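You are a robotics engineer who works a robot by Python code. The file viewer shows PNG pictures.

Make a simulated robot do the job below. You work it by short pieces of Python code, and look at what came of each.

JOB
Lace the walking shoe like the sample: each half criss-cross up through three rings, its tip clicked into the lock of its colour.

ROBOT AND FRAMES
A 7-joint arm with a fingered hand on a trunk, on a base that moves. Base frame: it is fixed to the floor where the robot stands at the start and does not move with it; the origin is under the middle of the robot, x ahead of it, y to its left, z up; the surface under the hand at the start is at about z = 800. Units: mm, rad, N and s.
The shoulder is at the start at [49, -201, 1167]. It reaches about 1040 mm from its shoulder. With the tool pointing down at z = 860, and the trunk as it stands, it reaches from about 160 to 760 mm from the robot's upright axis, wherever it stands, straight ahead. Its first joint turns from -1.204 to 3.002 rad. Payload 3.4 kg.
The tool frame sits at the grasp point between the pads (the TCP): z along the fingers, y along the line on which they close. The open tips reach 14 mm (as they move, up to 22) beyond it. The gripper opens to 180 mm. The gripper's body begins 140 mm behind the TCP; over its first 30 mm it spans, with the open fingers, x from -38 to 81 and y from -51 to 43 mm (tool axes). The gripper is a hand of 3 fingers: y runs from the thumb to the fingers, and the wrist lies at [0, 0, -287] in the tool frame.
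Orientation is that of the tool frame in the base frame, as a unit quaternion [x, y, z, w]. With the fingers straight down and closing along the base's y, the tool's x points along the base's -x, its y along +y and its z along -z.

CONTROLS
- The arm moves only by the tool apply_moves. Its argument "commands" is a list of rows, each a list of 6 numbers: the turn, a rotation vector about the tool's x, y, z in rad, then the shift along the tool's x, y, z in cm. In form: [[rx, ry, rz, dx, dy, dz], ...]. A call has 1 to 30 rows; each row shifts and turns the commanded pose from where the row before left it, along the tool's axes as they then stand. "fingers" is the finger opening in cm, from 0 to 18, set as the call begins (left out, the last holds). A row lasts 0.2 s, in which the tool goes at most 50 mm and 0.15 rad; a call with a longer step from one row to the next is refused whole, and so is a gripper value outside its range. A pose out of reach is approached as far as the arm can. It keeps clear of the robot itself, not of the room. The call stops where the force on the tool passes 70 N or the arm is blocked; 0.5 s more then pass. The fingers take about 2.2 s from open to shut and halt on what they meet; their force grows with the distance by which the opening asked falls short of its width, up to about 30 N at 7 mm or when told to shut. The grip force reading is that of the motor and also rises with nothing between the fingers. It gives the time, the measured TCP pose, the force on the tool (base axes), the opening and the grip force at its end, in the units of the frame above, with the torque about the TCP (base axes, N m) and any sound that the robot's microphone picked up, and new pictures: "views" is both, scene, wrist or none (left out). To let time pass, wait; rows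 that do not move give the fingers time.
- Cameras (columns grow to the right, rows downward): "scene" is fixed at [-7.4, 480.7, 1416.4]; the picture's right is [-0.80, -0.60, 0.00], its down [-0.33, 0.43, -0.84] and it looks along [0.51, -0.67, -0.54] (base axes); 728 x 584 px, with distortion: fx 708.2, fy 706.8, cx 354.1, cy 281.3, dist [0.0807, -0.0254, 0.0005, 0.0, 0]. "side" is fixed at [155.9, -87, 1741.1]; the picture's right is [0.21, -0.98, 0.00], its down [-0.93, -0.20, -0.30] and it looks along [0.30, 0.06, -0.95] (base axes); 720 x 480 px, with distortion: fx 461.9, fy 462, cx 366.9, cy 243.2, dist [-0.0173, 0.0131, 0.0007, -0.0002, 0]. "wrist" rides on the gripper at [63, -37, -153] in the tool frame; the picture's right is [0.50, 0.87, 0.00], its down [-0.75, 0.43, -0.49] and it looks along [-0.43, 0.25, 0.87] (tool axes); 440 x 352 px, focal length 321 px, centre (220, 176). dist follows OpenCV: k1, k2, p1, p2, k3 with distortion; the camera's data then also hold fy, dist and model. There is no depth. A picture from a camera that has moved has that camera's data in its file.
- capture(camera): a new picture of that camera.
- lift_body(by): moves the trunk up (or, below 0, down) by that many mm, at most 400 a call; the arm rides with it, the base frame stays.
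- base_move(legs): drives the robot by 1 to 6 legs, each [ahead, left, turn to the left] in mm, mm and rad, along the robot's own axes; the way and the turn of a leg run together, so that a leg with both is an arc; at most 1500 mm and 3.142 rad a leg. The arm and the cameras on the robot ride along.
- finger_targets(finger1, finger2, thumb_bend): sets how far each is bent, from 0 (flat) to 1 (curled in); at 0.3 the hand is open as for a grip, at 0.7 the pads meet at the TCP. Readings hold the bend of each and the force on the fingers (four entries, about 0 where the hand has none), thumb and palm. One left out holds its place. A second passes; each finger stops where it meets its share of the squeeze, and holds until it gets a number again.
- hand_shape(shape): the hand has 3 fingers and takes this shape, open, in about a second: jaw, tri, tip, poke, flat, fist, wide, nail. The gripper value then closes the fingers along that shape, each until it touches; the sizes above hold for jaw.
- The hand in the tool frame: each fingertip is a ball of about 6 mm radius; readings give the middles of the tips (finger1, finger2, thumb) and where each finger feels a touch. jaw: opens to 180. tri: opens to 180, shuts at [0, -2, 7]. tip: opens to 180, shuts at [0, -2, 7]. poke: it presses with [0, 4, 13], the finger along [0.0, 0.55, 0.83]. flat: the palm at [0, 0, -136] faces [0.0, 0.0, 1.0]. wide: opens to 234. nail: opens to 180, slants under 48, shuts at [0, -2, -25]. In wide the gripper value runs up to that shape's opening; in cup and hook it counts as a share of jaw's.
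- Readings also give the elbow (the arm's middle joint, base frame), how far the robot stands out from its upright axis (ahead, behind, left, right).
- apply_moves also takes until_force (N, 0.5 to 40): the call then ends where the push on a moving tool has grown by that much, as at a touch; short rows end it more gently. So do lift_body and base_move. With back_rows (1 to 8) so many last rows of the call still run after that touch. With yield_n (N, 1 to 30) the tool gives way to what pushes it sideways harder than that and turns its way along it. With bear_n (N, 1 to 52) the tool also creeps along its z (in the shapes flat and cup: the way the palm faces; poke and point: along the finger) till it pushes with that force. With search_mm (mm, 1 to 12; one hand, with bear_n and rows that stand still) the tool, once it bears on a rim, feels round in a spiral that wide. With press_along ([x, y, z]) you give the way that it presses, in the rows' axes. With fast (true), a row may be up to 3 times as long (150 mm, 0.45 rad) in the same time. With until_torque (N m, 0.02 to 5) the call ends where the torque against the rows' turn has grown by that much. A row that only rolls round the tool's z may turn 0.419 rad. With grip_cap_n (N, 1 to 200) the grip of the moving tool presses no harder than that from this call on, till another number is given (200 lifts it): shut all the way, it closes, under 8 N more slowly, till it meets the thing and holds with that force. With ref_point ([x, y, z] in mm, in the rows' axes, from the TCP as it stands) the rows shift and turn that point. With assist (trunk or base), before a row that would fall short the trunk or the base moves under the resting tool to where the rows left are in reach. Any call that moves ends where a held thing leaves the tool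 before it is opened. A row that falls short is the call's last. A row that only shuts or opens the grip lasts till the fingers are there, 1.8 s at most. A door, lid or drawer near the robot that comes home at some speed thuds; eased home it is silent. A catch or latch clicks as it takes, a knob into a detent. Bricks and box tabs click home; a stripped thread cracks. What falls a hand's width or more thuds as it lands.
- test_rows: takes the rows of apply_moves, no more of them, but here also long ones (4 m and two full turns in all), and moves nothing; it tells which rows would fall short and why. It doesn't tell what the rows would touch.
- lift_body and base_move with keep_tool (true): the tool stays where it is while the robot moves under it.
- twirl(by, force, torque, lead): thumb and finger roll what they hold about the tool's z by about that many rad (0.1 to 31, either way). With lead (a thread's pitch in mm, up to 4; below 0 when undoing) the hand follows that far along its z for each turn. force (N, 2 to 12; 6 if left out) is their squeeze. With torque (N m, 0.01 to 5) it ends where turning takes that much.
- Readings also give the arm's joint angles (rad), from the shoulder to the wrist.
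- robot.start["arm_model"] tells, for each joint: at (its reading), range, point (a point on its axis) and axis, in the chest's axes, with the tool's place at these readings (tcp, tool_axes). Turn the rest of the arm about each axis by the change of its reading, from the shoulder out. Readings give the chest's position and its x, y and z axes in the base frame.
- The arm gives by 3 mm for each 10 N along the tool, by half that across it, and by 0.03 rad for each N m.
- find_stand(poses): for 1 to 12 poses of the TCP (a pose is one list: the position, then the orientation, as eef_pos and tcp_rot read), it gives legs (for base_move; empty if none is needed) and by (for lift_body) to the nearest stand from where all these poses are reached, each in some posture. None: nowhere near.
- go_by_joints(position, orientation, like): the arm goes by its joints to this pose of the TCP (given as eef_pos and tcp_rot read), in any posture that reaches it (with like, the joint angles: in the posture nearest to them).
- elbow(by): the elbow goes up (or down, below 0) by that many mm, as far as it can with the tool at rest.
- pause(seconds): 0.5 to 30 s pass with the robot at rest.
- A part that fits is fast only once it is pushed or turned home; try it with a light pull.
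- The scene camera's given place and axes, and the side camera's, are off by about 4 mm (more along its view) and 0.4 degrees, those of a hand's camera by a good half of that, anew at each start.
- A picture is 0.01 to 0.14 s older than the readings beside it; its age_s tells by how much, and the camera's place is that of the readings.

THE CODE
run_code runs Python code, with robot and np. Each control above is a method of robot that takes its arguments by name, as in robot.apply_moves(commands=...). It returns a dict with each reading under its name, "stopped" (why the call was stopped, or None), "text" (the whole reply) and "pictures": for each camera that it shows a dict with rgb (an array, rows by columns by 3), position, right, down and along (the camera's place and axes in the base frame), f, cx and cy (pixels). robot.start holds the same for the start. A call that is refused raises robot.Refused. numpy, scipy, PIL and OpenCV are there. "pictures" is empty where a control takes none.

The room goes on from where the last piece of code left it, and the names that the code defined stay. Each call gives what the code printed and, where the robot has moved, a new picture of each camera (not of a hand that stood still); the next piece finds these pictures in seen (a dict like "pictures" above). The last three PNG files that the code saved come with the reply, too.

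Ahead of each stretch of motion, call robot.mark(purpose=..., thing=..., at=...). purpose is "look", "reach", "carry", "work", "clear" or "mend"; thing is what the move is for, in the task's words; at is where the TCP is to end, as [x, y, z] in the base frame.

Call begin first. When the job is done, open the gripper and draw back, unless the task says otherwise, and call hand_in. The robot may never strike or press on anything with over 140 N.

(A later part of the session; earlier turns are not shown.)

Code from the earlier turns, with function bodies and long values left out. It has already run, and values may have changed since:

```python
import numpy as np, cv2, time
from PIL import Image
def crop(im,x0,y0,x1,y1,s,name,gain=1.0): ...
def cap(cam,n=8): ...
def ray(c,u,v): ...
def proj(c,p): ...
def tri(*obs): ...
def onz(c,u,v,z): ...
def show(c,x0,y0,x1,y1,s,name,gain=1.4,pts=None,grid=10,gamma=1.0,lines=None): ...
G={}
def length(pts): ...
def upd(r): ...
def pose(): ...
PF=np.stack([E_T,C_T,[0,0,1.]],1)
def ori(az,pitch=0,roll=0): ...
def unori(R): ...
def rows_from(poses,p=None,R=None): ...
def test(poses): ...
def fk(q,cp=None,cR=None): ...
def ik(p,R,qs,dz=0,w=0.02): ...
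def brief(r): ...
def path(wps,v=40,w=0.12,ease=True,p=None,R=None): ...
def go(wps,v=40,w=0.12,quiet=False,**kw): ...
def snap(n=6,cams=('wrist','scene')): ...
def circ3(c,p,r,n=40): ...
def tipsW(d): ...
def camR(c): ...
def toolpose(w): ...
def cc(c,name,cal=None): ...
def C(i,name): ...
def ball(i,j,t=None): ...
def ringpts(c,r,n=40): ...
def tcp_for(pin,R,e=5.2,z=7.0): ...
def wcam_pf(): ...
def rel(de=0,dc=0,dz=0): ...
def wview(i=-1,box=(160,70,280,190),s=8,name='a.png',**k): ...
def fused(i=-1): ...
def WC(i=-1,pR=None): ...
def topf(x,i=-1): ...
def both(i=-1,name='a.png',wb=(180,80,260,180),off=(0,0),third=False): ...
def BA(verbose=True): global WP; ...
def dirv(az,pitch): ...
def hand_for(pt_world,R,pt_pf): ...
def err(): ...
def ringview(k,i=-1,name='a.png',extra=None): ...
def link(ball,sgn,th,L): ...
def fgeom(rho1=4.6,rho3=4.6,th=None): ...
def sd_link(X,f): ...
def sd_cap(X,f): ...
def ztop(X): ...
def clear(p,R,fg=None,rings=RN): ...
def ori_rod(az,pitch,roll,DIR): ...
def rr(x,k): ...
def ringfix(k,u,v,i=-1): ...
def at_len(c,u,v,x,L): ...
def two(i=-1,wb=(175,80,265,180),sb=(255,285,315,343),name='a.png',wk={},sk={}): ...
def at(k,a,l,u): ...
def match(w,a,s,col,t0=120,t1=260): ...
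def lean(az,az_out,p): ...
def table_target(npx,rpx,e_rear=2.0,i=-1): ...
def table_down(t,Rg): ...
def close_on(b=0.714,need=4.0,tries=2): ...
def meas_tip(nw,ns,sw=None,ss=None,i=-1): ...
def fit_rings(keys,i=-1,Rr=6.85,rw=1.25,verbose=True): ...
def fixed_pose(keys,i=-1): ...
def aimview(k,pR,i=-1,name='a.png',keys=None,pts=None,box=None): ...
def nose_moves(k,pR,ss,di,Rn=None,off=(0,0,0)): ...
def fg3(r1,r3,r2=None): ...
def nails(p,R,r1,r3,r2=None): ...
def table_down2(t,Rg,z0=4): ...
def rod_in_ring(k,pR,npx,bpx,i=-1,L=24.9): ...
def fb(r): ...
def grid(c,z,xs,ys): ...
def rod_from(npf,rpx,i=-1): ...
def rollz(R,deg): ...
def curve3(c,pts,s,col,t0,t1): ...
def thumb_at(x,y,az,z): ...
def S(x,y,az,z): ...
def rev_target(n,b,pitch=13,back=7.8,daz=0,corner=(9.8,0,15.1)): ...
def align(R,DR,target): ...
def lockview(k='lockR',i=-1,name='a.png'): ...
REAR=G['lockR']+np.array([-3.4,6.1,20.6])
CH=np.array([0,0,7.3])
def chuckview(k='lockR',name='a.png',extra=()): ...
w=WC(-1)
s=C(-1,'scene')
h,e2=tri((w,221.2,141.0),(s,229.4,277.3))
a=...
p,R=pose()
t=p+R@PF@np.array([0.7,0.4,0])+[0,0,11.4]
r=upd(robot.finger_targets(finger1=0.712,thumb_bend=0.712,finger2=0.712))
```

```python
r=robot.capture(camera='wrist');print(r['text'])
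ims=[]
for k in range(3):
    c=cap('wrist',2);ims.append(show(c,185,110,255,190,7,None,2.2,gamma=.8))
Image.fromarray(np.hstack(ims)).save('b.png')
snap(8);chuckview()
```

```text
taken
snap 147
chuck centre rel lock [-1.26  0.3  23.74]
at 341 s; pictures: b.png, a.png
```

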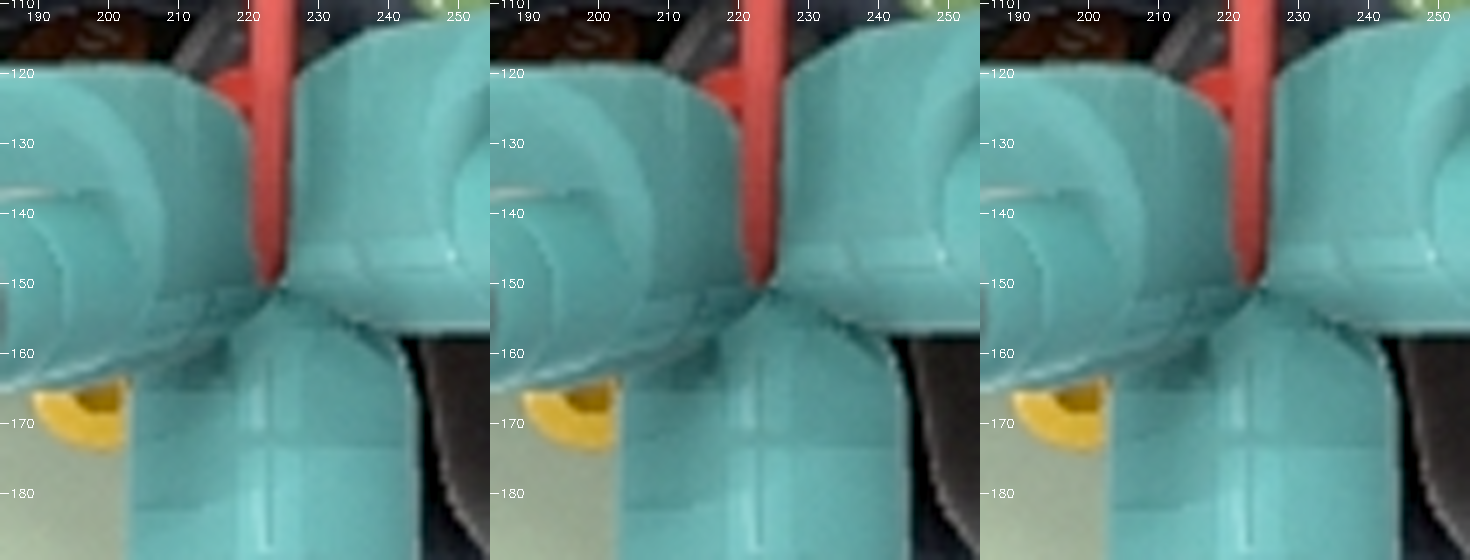

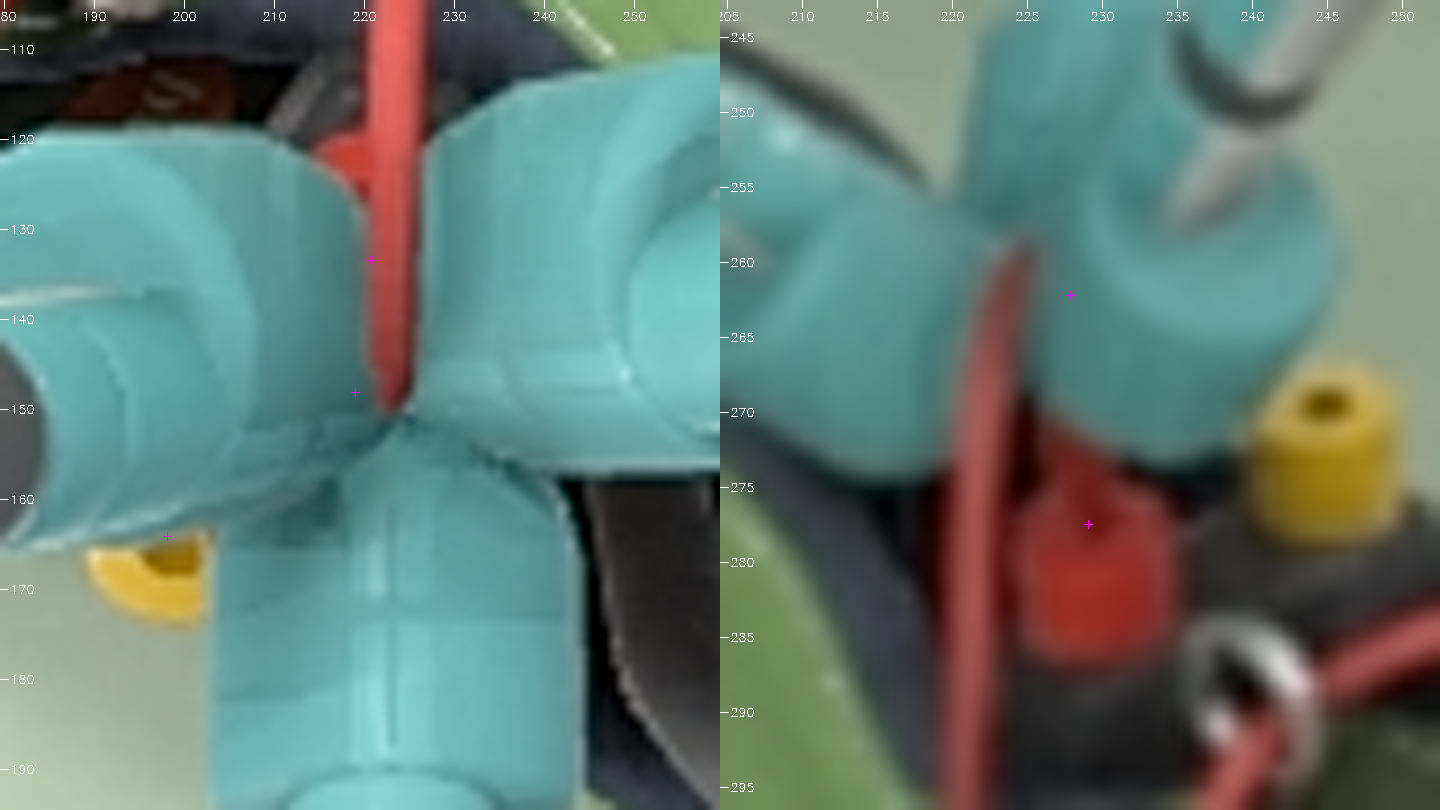

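```python
r=upd(robot.finger_targets(finger1=0.708,thumb_bend=0.708,finger2=0.708));fb(r);print(r.get('mean force'))
cap('wrist',6)
snap(12);chuckview()
```

```text
342.1 None [0.7, 0.7, 0.69] [0.0, 0.3, 0.0, 0.0, 0.0, 0.0] [[4.7, 5.9, 6.9], [-6.6, 1.2, 7.1], [4.2, -6.7, 6.7]] []
[0.14, 0.07, 0.21]
snap 148
chuck centre rel lock [-1.16  0.4  23.84]
at 342 s; pictures: scene, wrist, side, a.png
```

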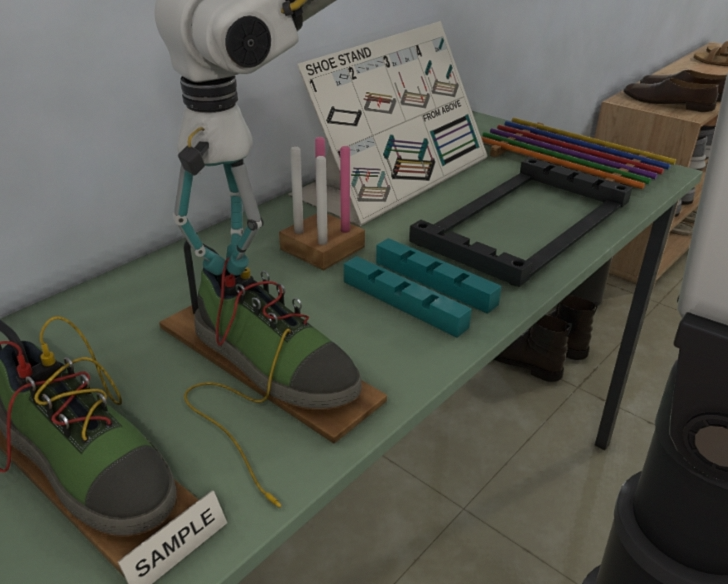

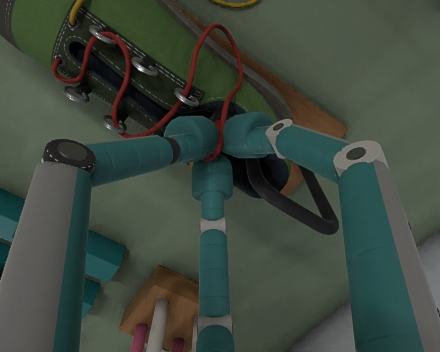

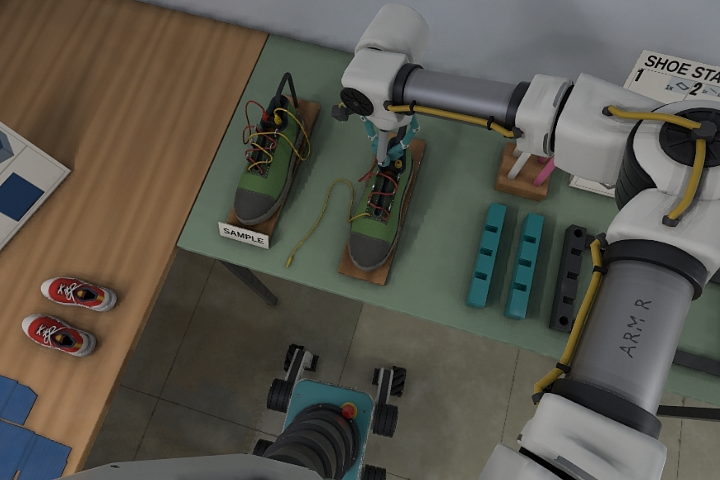

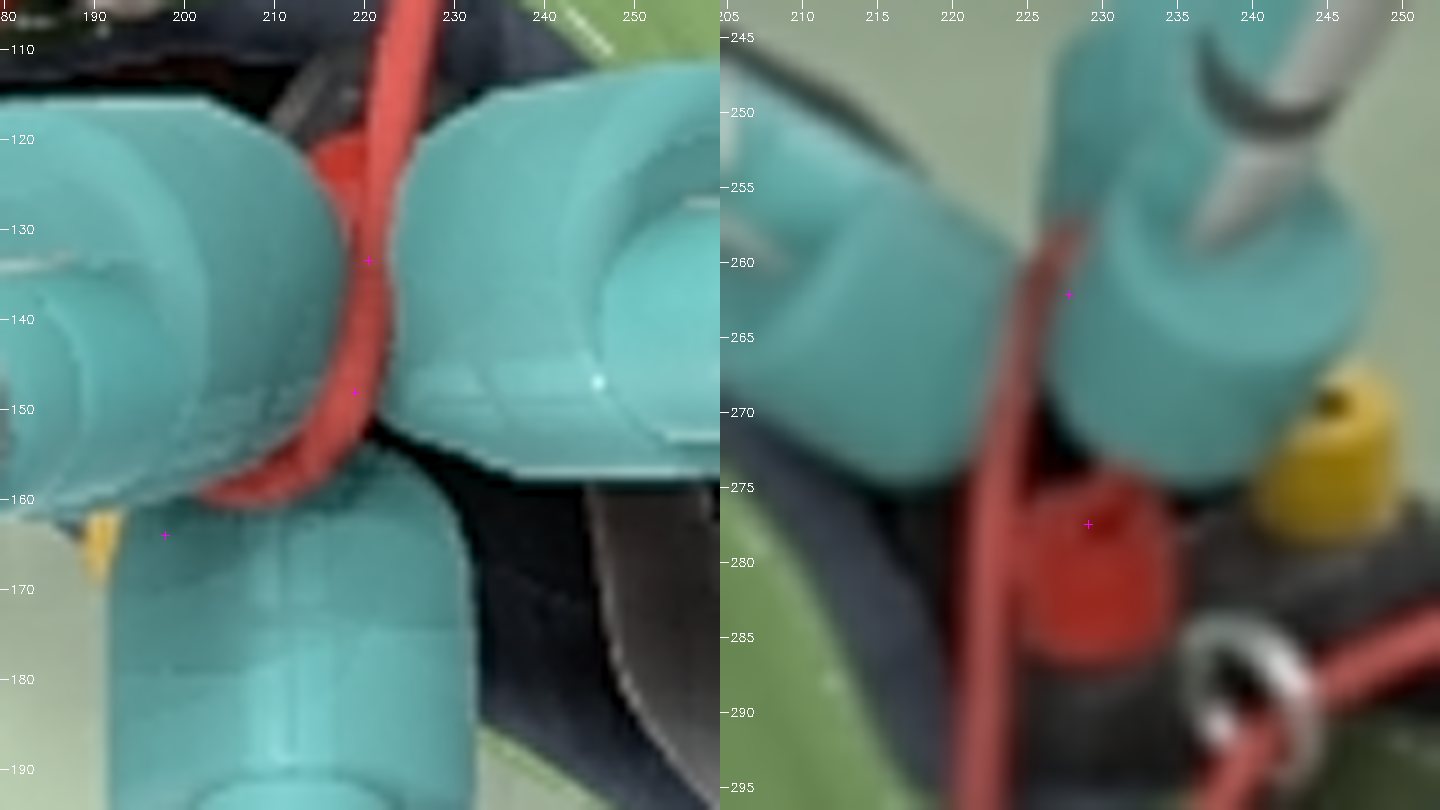

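```python
snap(24);w=WC(-1);s=C(-1,'scene');sd=cc(cap('side',24),'side');u,v=proj(sd,G['lockR']).astype(int);p,R=fused()
a=show(sd,u-18,v-22,u+24,v+18,17,None,2.0,gamma=.8,grid=5,pts=proj(sd,np.array([G['lockR'],G['lockR']+[0,0,20]])))
b_=show(s,218,262,246,290,24,None,2.4,gamma=.8,grid=5,pts=proj(s,G['lockR']))
Image.fromarray(np.hstack([a[:672],b_[:672]])).save('a.png')
show(w,185,135,245,180,16,'b.png',2.4,gamma=.8,grid=5);
for z in (8,11,14,17,20):
    x=onz(w,202,159.5,G['lockR'][2]+z);v_=x-G['lockR'];print(z,v_,np.linalg.norm(v_).round(1),topf(x),proj(s,x))
```

```text
snap 149
8 [ -2.99 -17.86   8.  ] 19.8 [-14.92 -10.63  23.18] [240.14 267.2 ]
11 [ -3.57 -16.46  11.  ] 20.1 [-13.42 -10.44  20.18] [239.49 265.83]
14 [ -4.15 -15.06  14.  ] 21.0 [-11.92 -10.25  17.17] [238.84 264.45]
17 [ -4.73 -13.66  17.  ] 22.3 [-10.42 -10.06  14.17] [238.18 263.06]
20 [ -5.31 -12.25  20.  ] 24.0 [-8.92 -9.87 11.17] [237.52 261.66]
at 342 s; pictures: a.png, b.png
```

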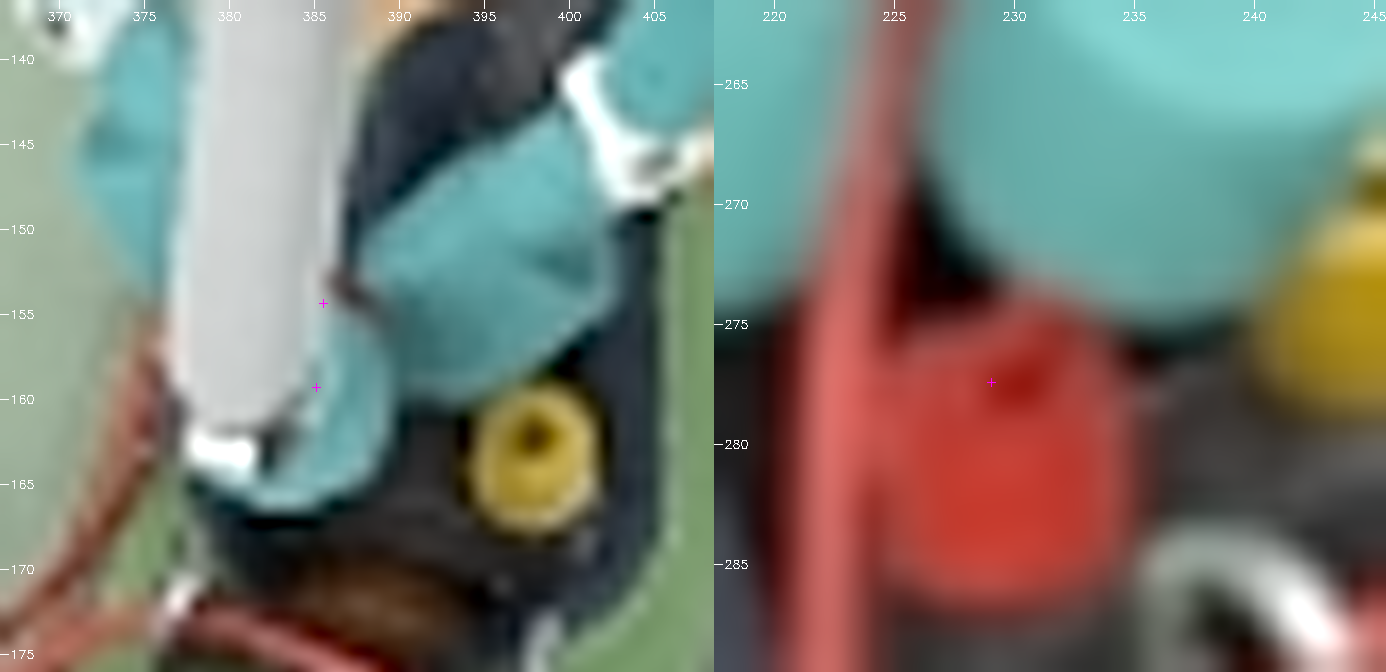

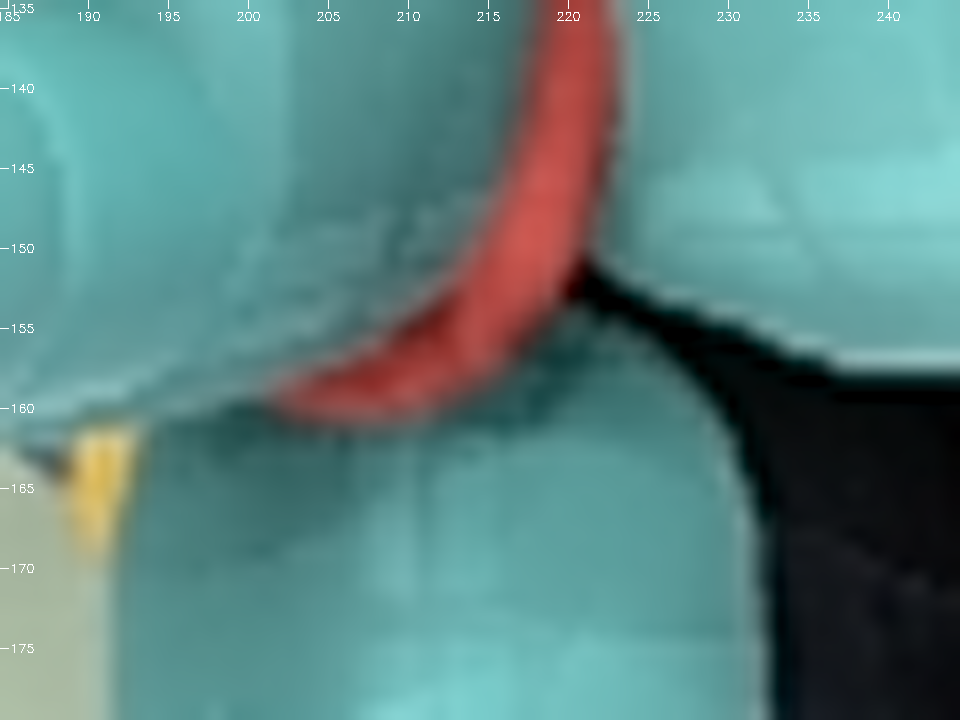

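```python
robot.mark(purpose='mend',thing='red tip in the red lock, set upright',at=[float(v) for v in pose()[0]])
r=upd(robot.finger_targets(finger1=0.69,thumb_bend=0.685,finger2=0.655));fb(r)
cap('wrist',6)
snap(12);chuckview()
```

```text
343.4 None [0.69, 0.65, 0.68] [0.1, 0.0, 0.0, 0.1, 0.0, 0.0] [[4.3, 8.7, 7.1], [-17.7, 0.8, 6.8], [5.5, -8.7, 7.2]] []
snap 150
chuck centre rel lock [-1.16  0.41 23.64]
at 343 s; pictures: scene, wrist, side, a.png
```

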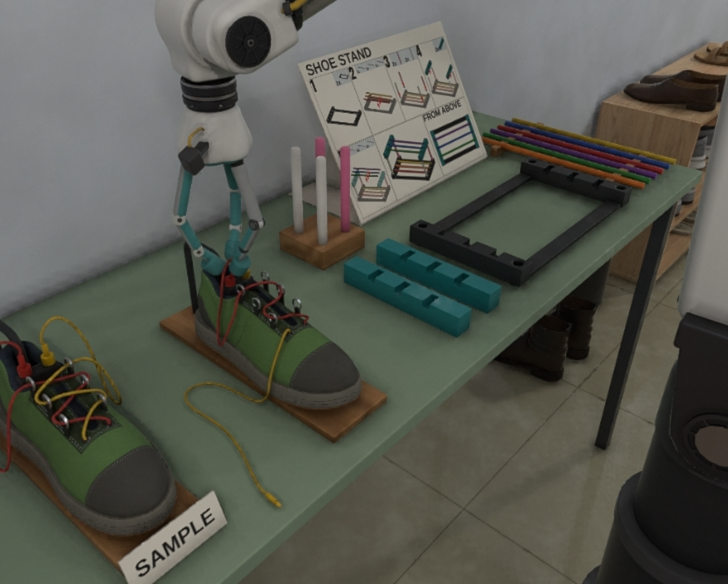

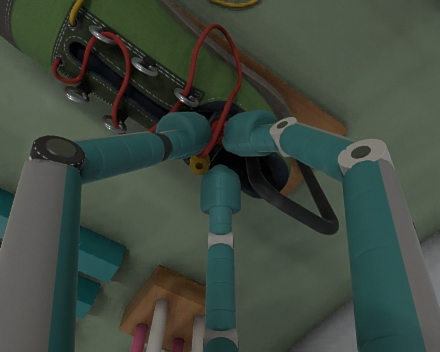

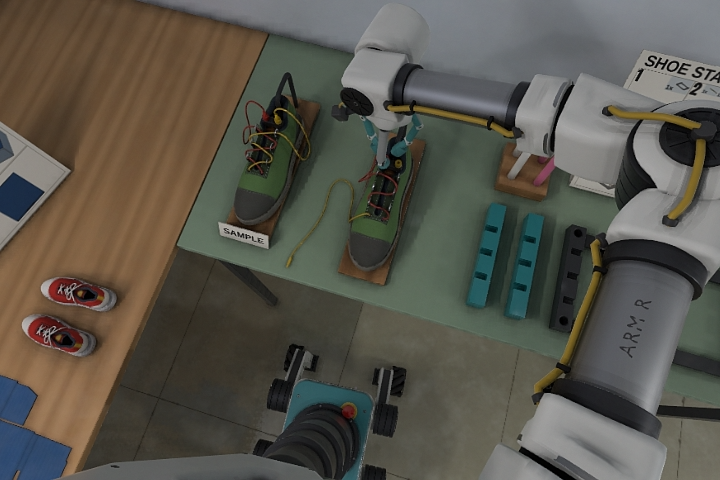

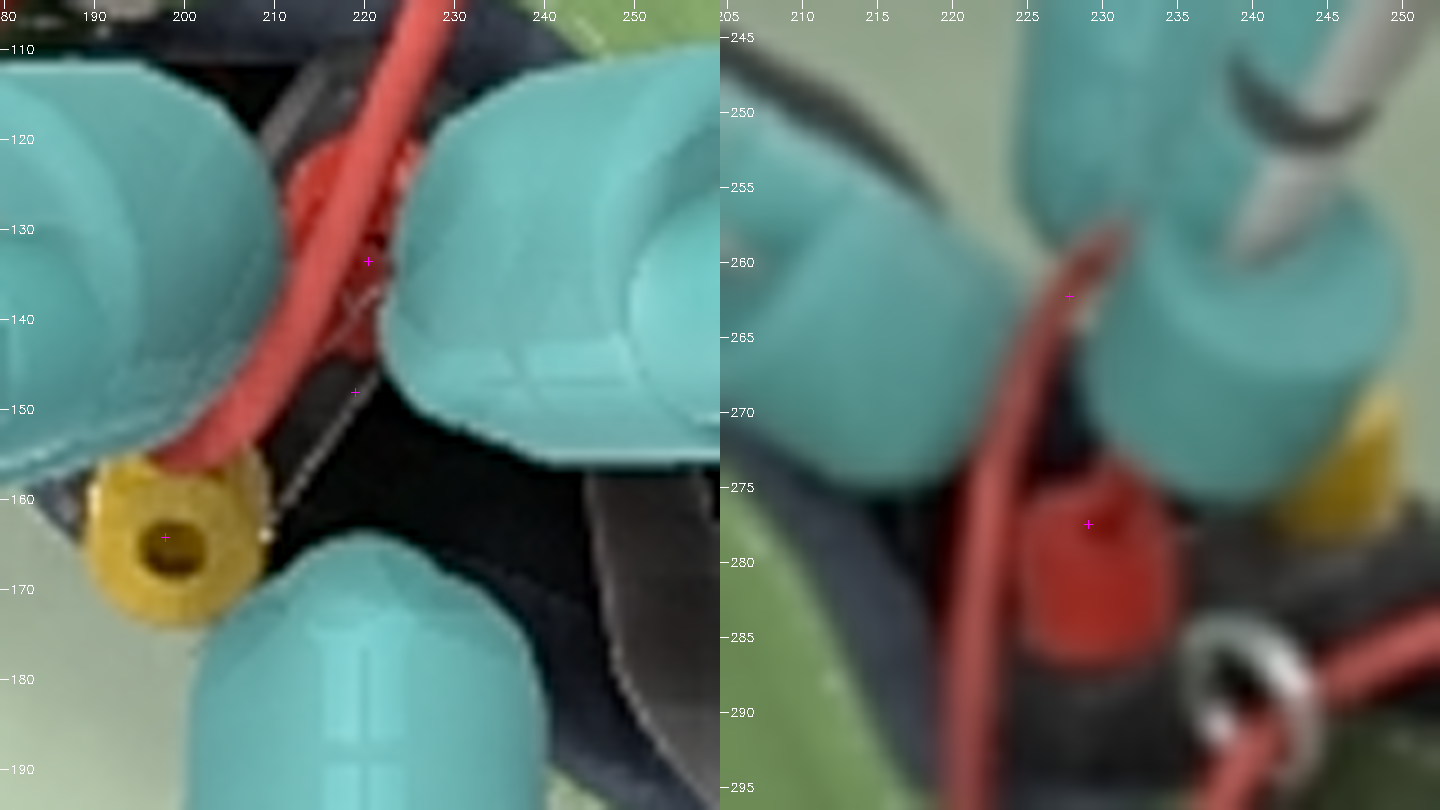

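```python
r=upd(robot.finger_targets(thumb_bend=0.645,finger1=0.675));fb(r)
cap('wrist',6)
snap(12);chuckview()
```

```text
344.3 None [0.67, 0.65, 0.64] [0.1, 0.0, 0.0, 0.0, 0.0, 0.1] [[6.2, 12.2, 8.0], [-17.7, 0.8, 6.8], [9.8, -17.1, 6.5]] []
snap 151
chuck centre rel lock [-1.16  0.41 23.64]
at 344 s; pictures: scene, wrist, side, a.png
```

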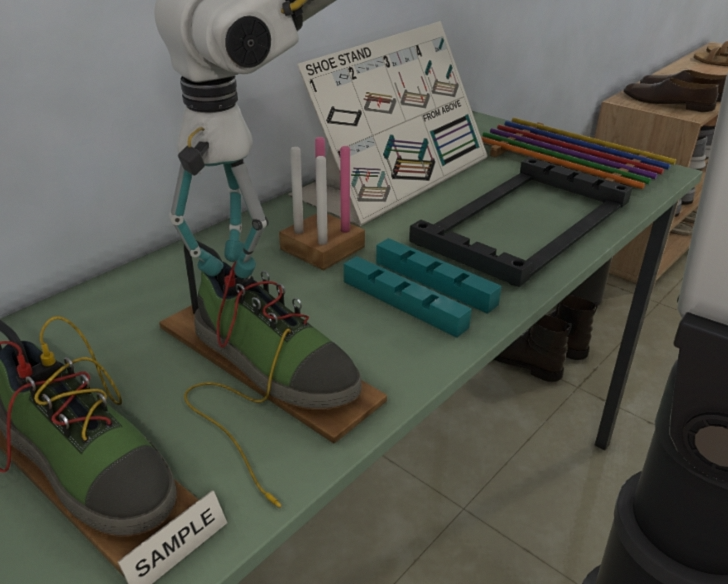

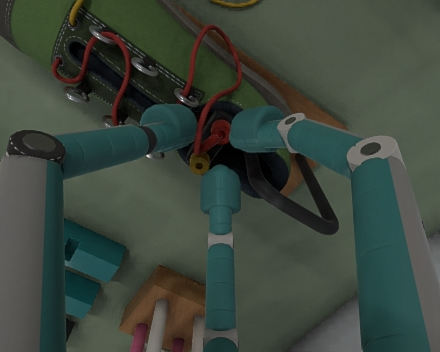

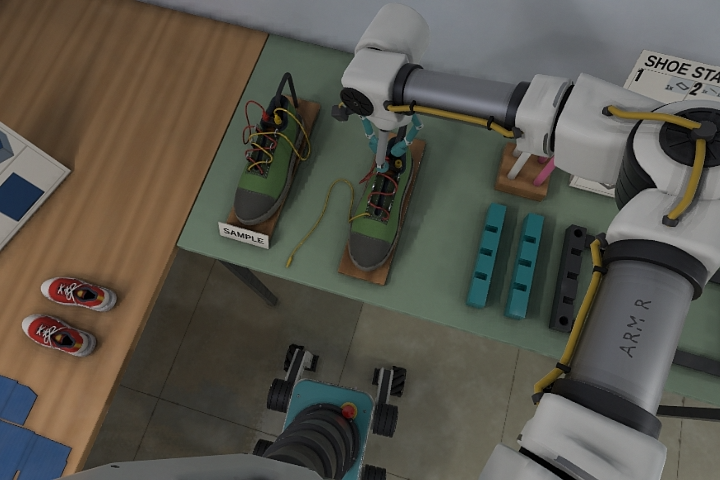

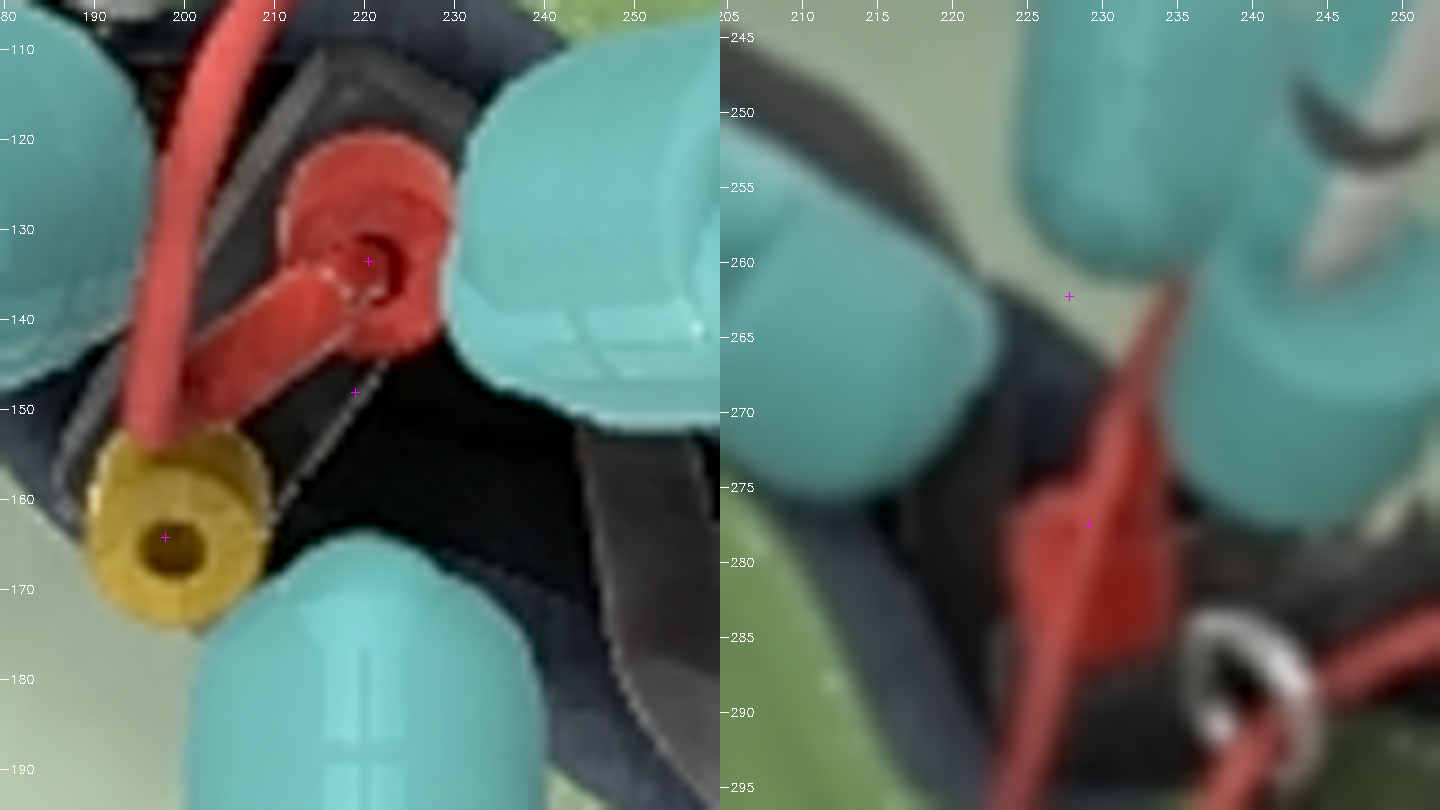

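```python
w=WC(-1)
Ecam=G['lockR']-onz(w,220.8,134.4,G['lockR'][2]);print(Ecam,err())
E0=err()+Ecam
r=upd(robot.finger_targets(thumb_bend=0.615,finger1=0.665));fb(r)
Rc=ori(158,0)
a_=hand_for(G['lockR']+[0,0,23]-E0,ori(146,0),CH);b_=hand_for(G['lockR']+[0,0,16.8]-E0,Rc,CH)
r=go([a_,b_],5,0.12,quiet=True,grip_cap_n=12);fb(r)
snap(12);chuckview()
```

```text
[-0.46  0.37  0.  ] [ 0.17  0.2  -0.01]
345.2 None [0.66, 0.65, 0.61] [0.1, 0.1, 0.0, 0.0, 0.0, 0.0] [[7.6, 13.8, 7.2], [-17.7, 0.8, 6.8], [13.0, -22.7, 6.6]] []
347.2 None [0.66, 0.65, 0.61] [0.0, 0.0, 0.0, 0.1, 0.1, 0.1] [[7.6, 13.8, 7.2], [-17.7, 0.8, 6.8], [13.0, -22.7, 6.6]] []
snap 152
chuck centre rel lock [ 0.2  -1.14 16.43]
at 347 s; pictures: scene, wrist, side, a.png
```

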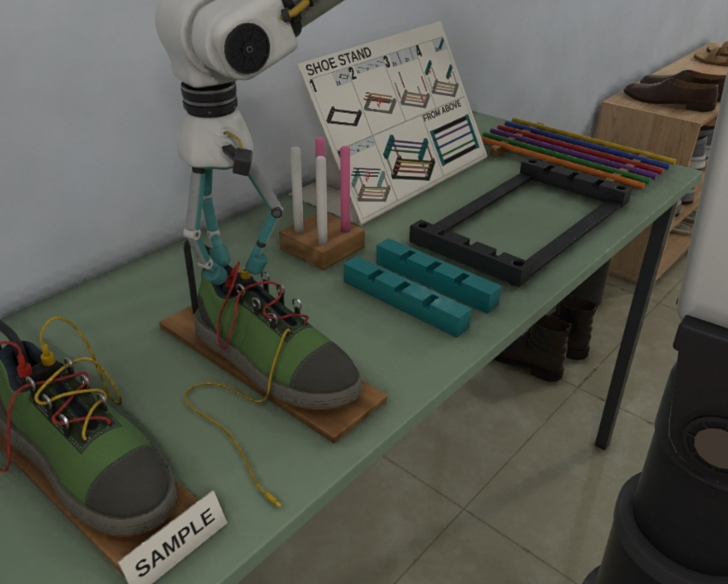

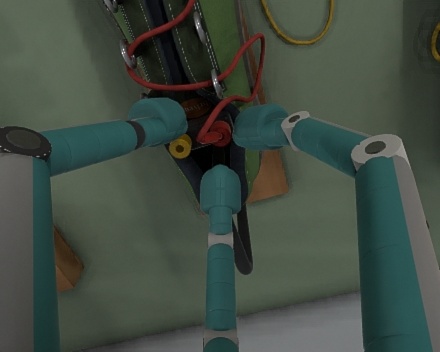

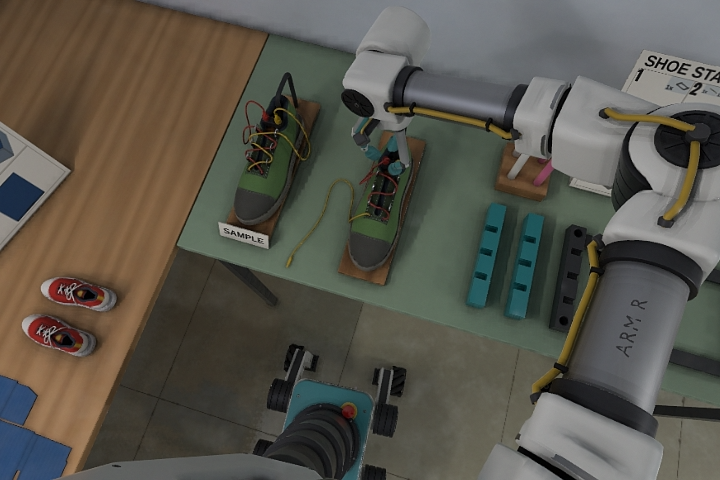

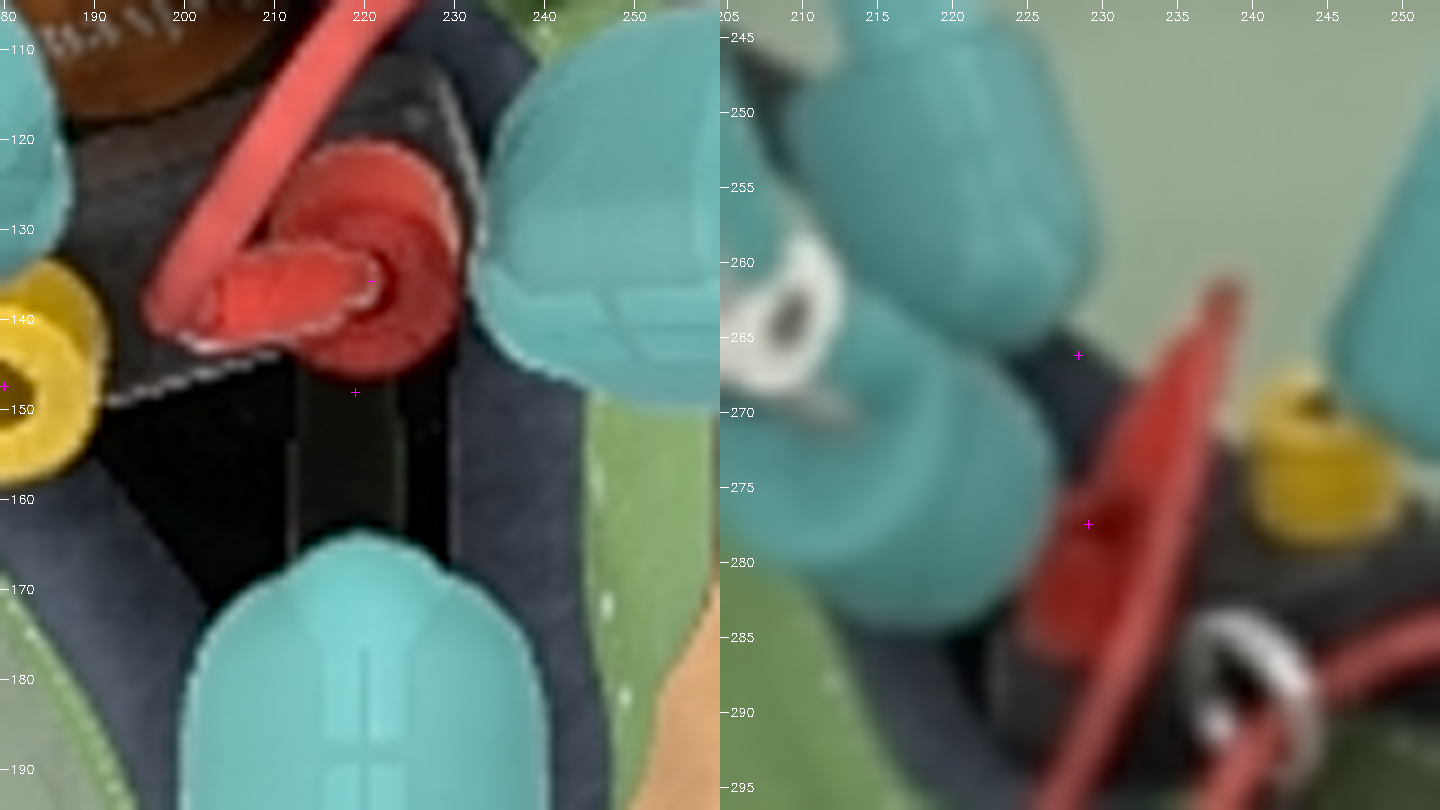

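```python
r=upd(robot.finger_targets(thumb_bend=0.688,finger1=0.686,finger2=0.686));fb(r)
cap('wrist',6)
snap(12);chuckview()
```

```text
348.4 None [0.68, 0.68, 0.68] [0.0, 0.0, 0.0, 0.0, 0.1, 0.0] [[5.2, 10.3, 7.9], [-10.4, -0.9, 6.5], [5.7, -10.0, 8.3]] []
snap 153
chuck centre rel lock [-0.45 -0.52 17.15]
at 348 s; pictures: scene, wrist, side, a.png
```

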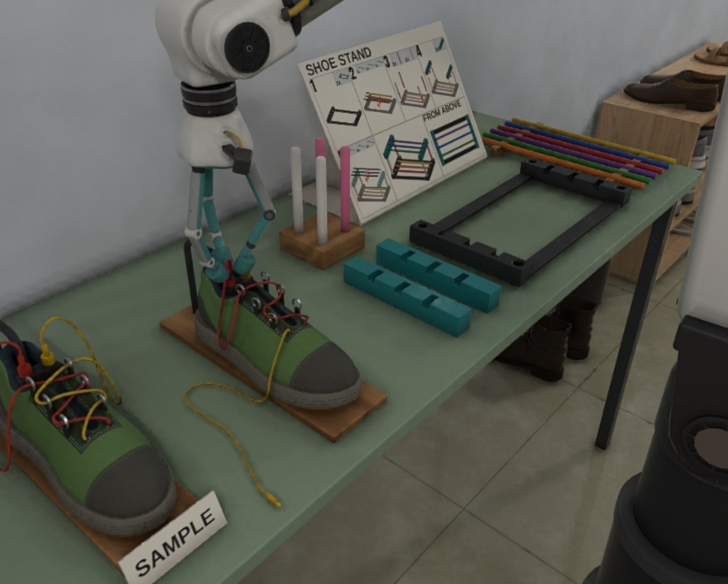

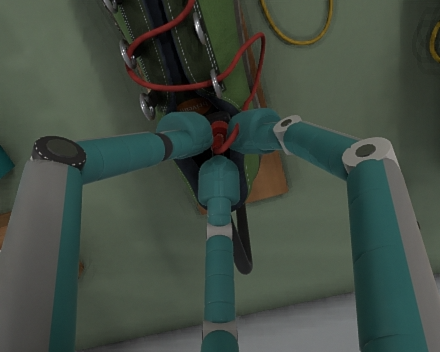

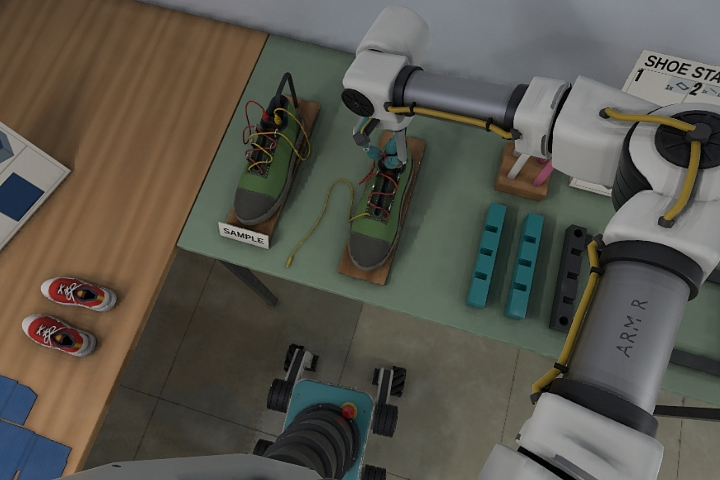

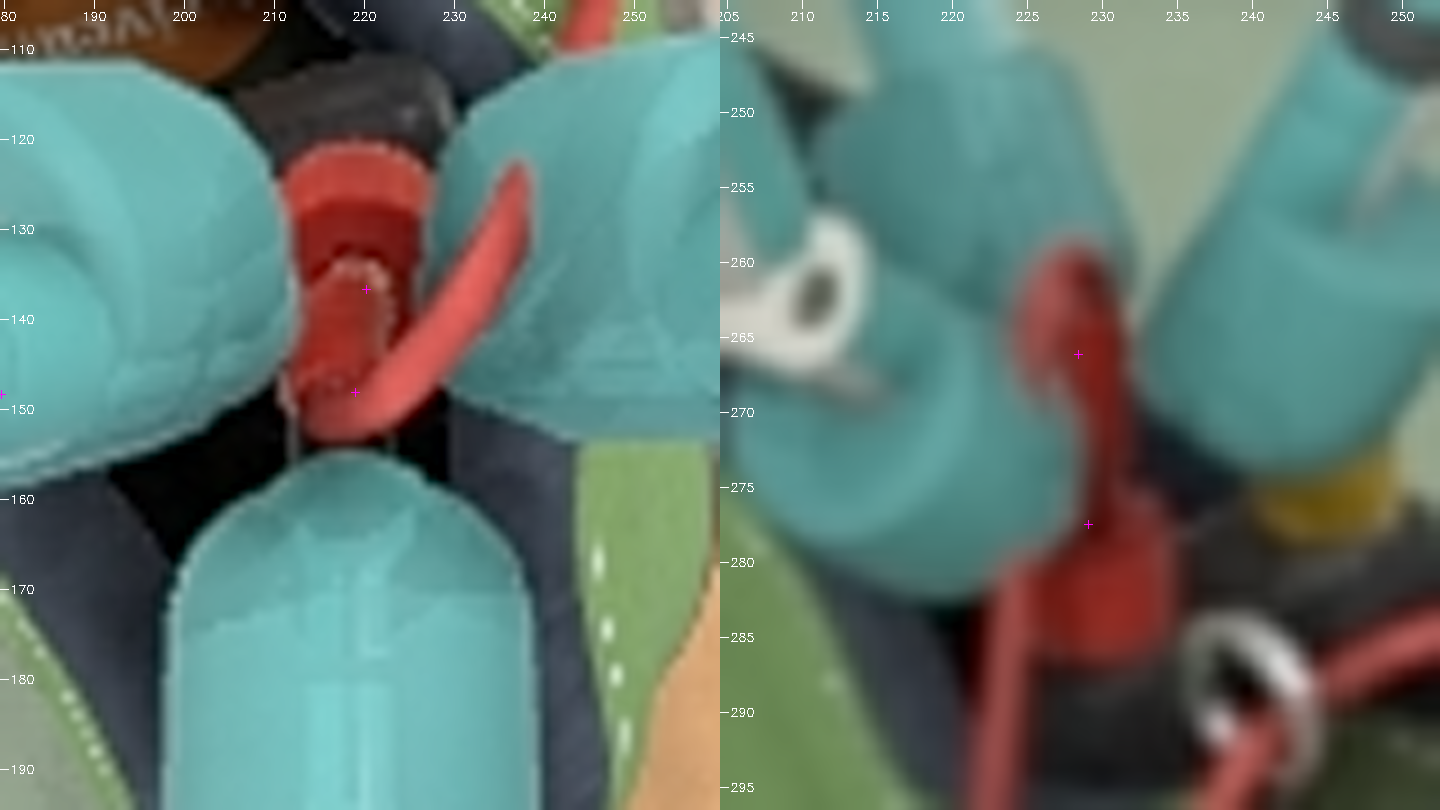

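```python
r=upd(robot.finger_targets(thumb_bend=0.703,finger1=0.703,finger2=0.703));fb(r);print(r.get('mean force'),r['gripper_force'])
cap('wrist',4)
snap(8);chuckview()
```

```text
349.7 None [0.7, 0.69, 0.7] [4.3, 4.1, 0.0, 0.0, 4.1, 0.0] [[3.1, 6.4, 7.9], [-7.9, -0.5, 8.6], [3.3, -5.3, 7.8]] [[0.5, 2.0, 8.4], [-3.9, 0.1, 7.1], [1.0, -2.0, 8.4]]
[0.11, -0.02, 0.38] 5.9
snap 154
chuck centre rel lock [-0.47 -0.58 17.41]
at 350 s; pictures: scene, wrist, side, a.png
```

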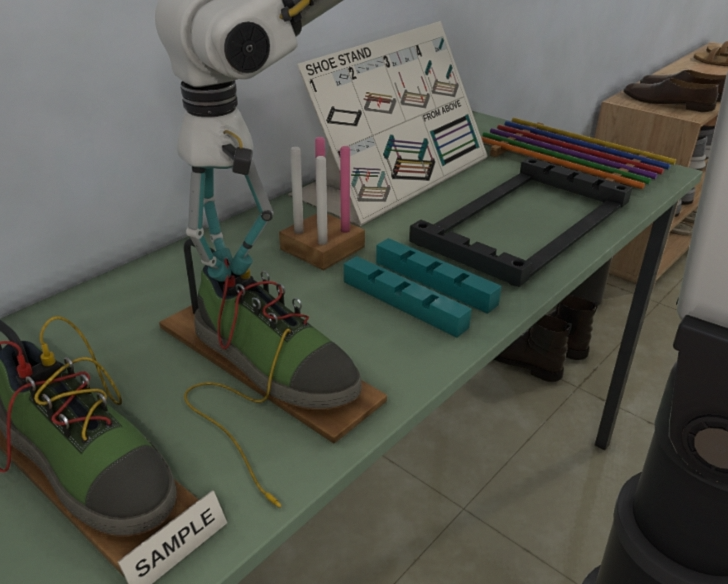

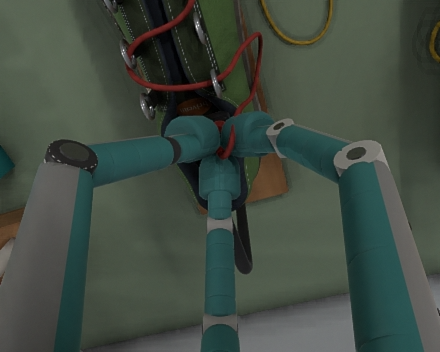

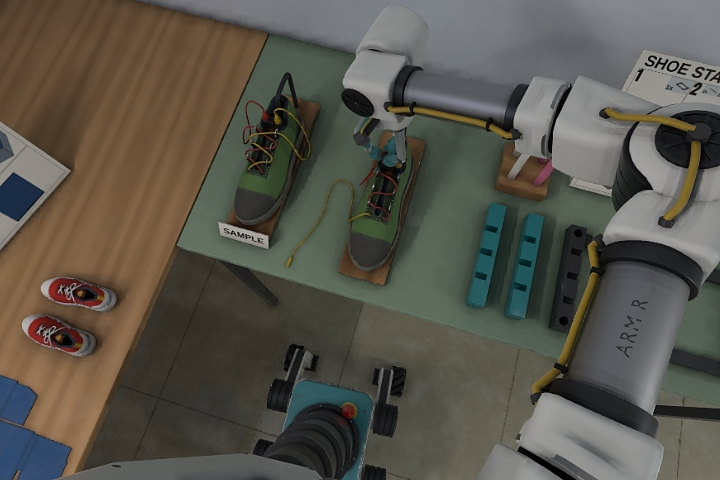

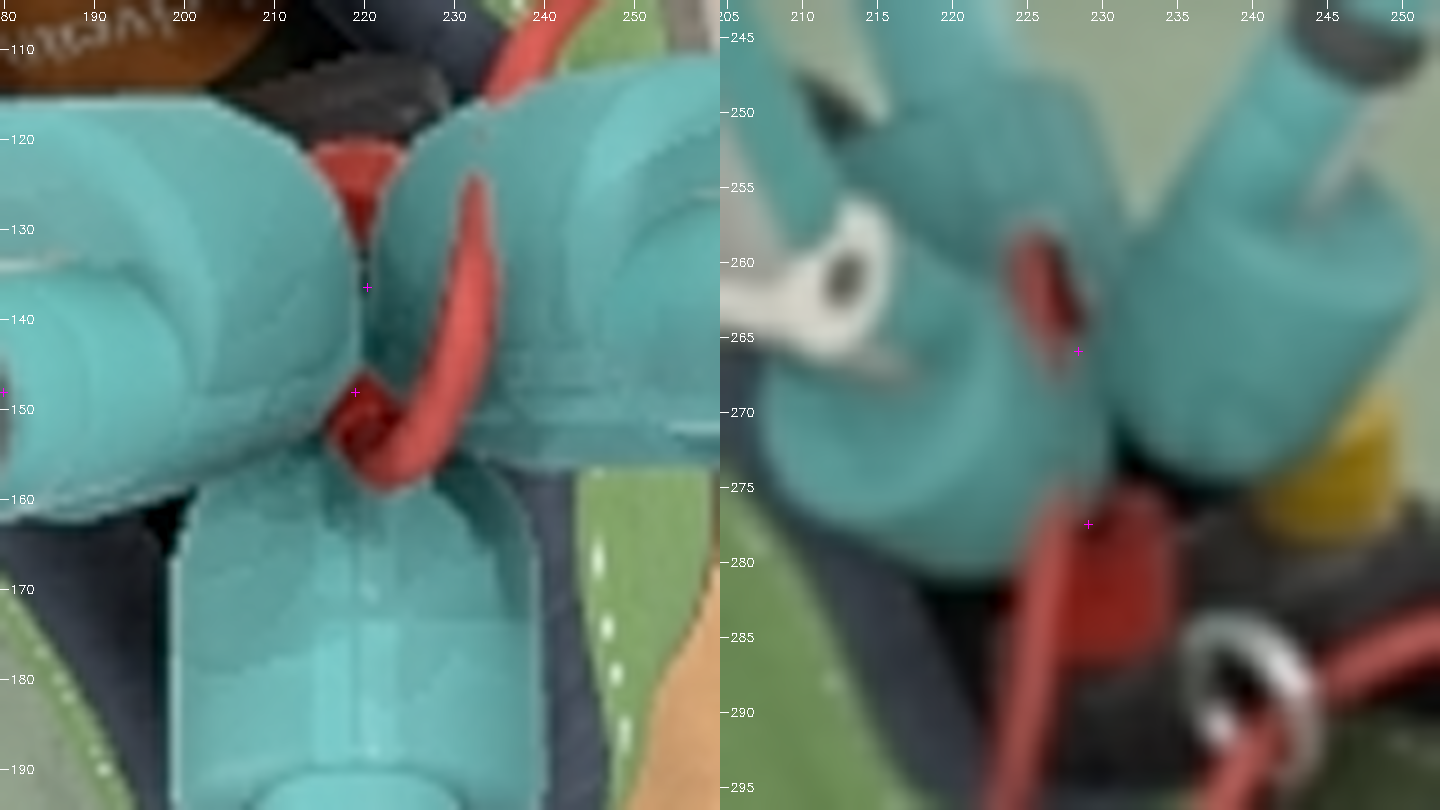

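```python
p,R=pose()
r=upd(robot.apply_moves(commands=rows_from([(p+[-0.6,0.4,0],R)]),grip_cap_n=24));fb(r)
r=upd(robot.finger_targets(thumb_bend=0.712,finger1=0.712,finger2=0.712));fb(r);print(r.get('mean force'),r['gripper_force'])
cap('wrist',4)
snap(8);chuckview()
```

```text
350.4 None [0.7, 0.7, 0.69] [3.2, 3.0, 0.0, 0.0, 2.5, 0.1] [[4.7, 6.2, 6.6], [-7.2, -0.2, 7.3], [3.7, -7.1, 6.9]] [[1.7, 1.3, 6.7], [-2.4, 0.3, 7.5], [2.0, -2.4, 6.7]]
351.4 None [0.69, 0.7, 0.71] [8.4, 8.2, 0.0, 0.0, 9.9, 0.0] [[3.5, 7.4, 6.9], [-6.9, 0.2, 5.9], [2.1, -3.6, 5.8]] [[0.9, 3.5, 6.2], [-3.0, 1.5, 5.5], [-0.2, 0.4, 7.1]]
[-0.18, -0.42, 0.62] 13.3
snap 155
chuck centre rel lock [-0.22 -0.73 16.67]
at 351 s; pictures: scene, wrist, side, a.png
```

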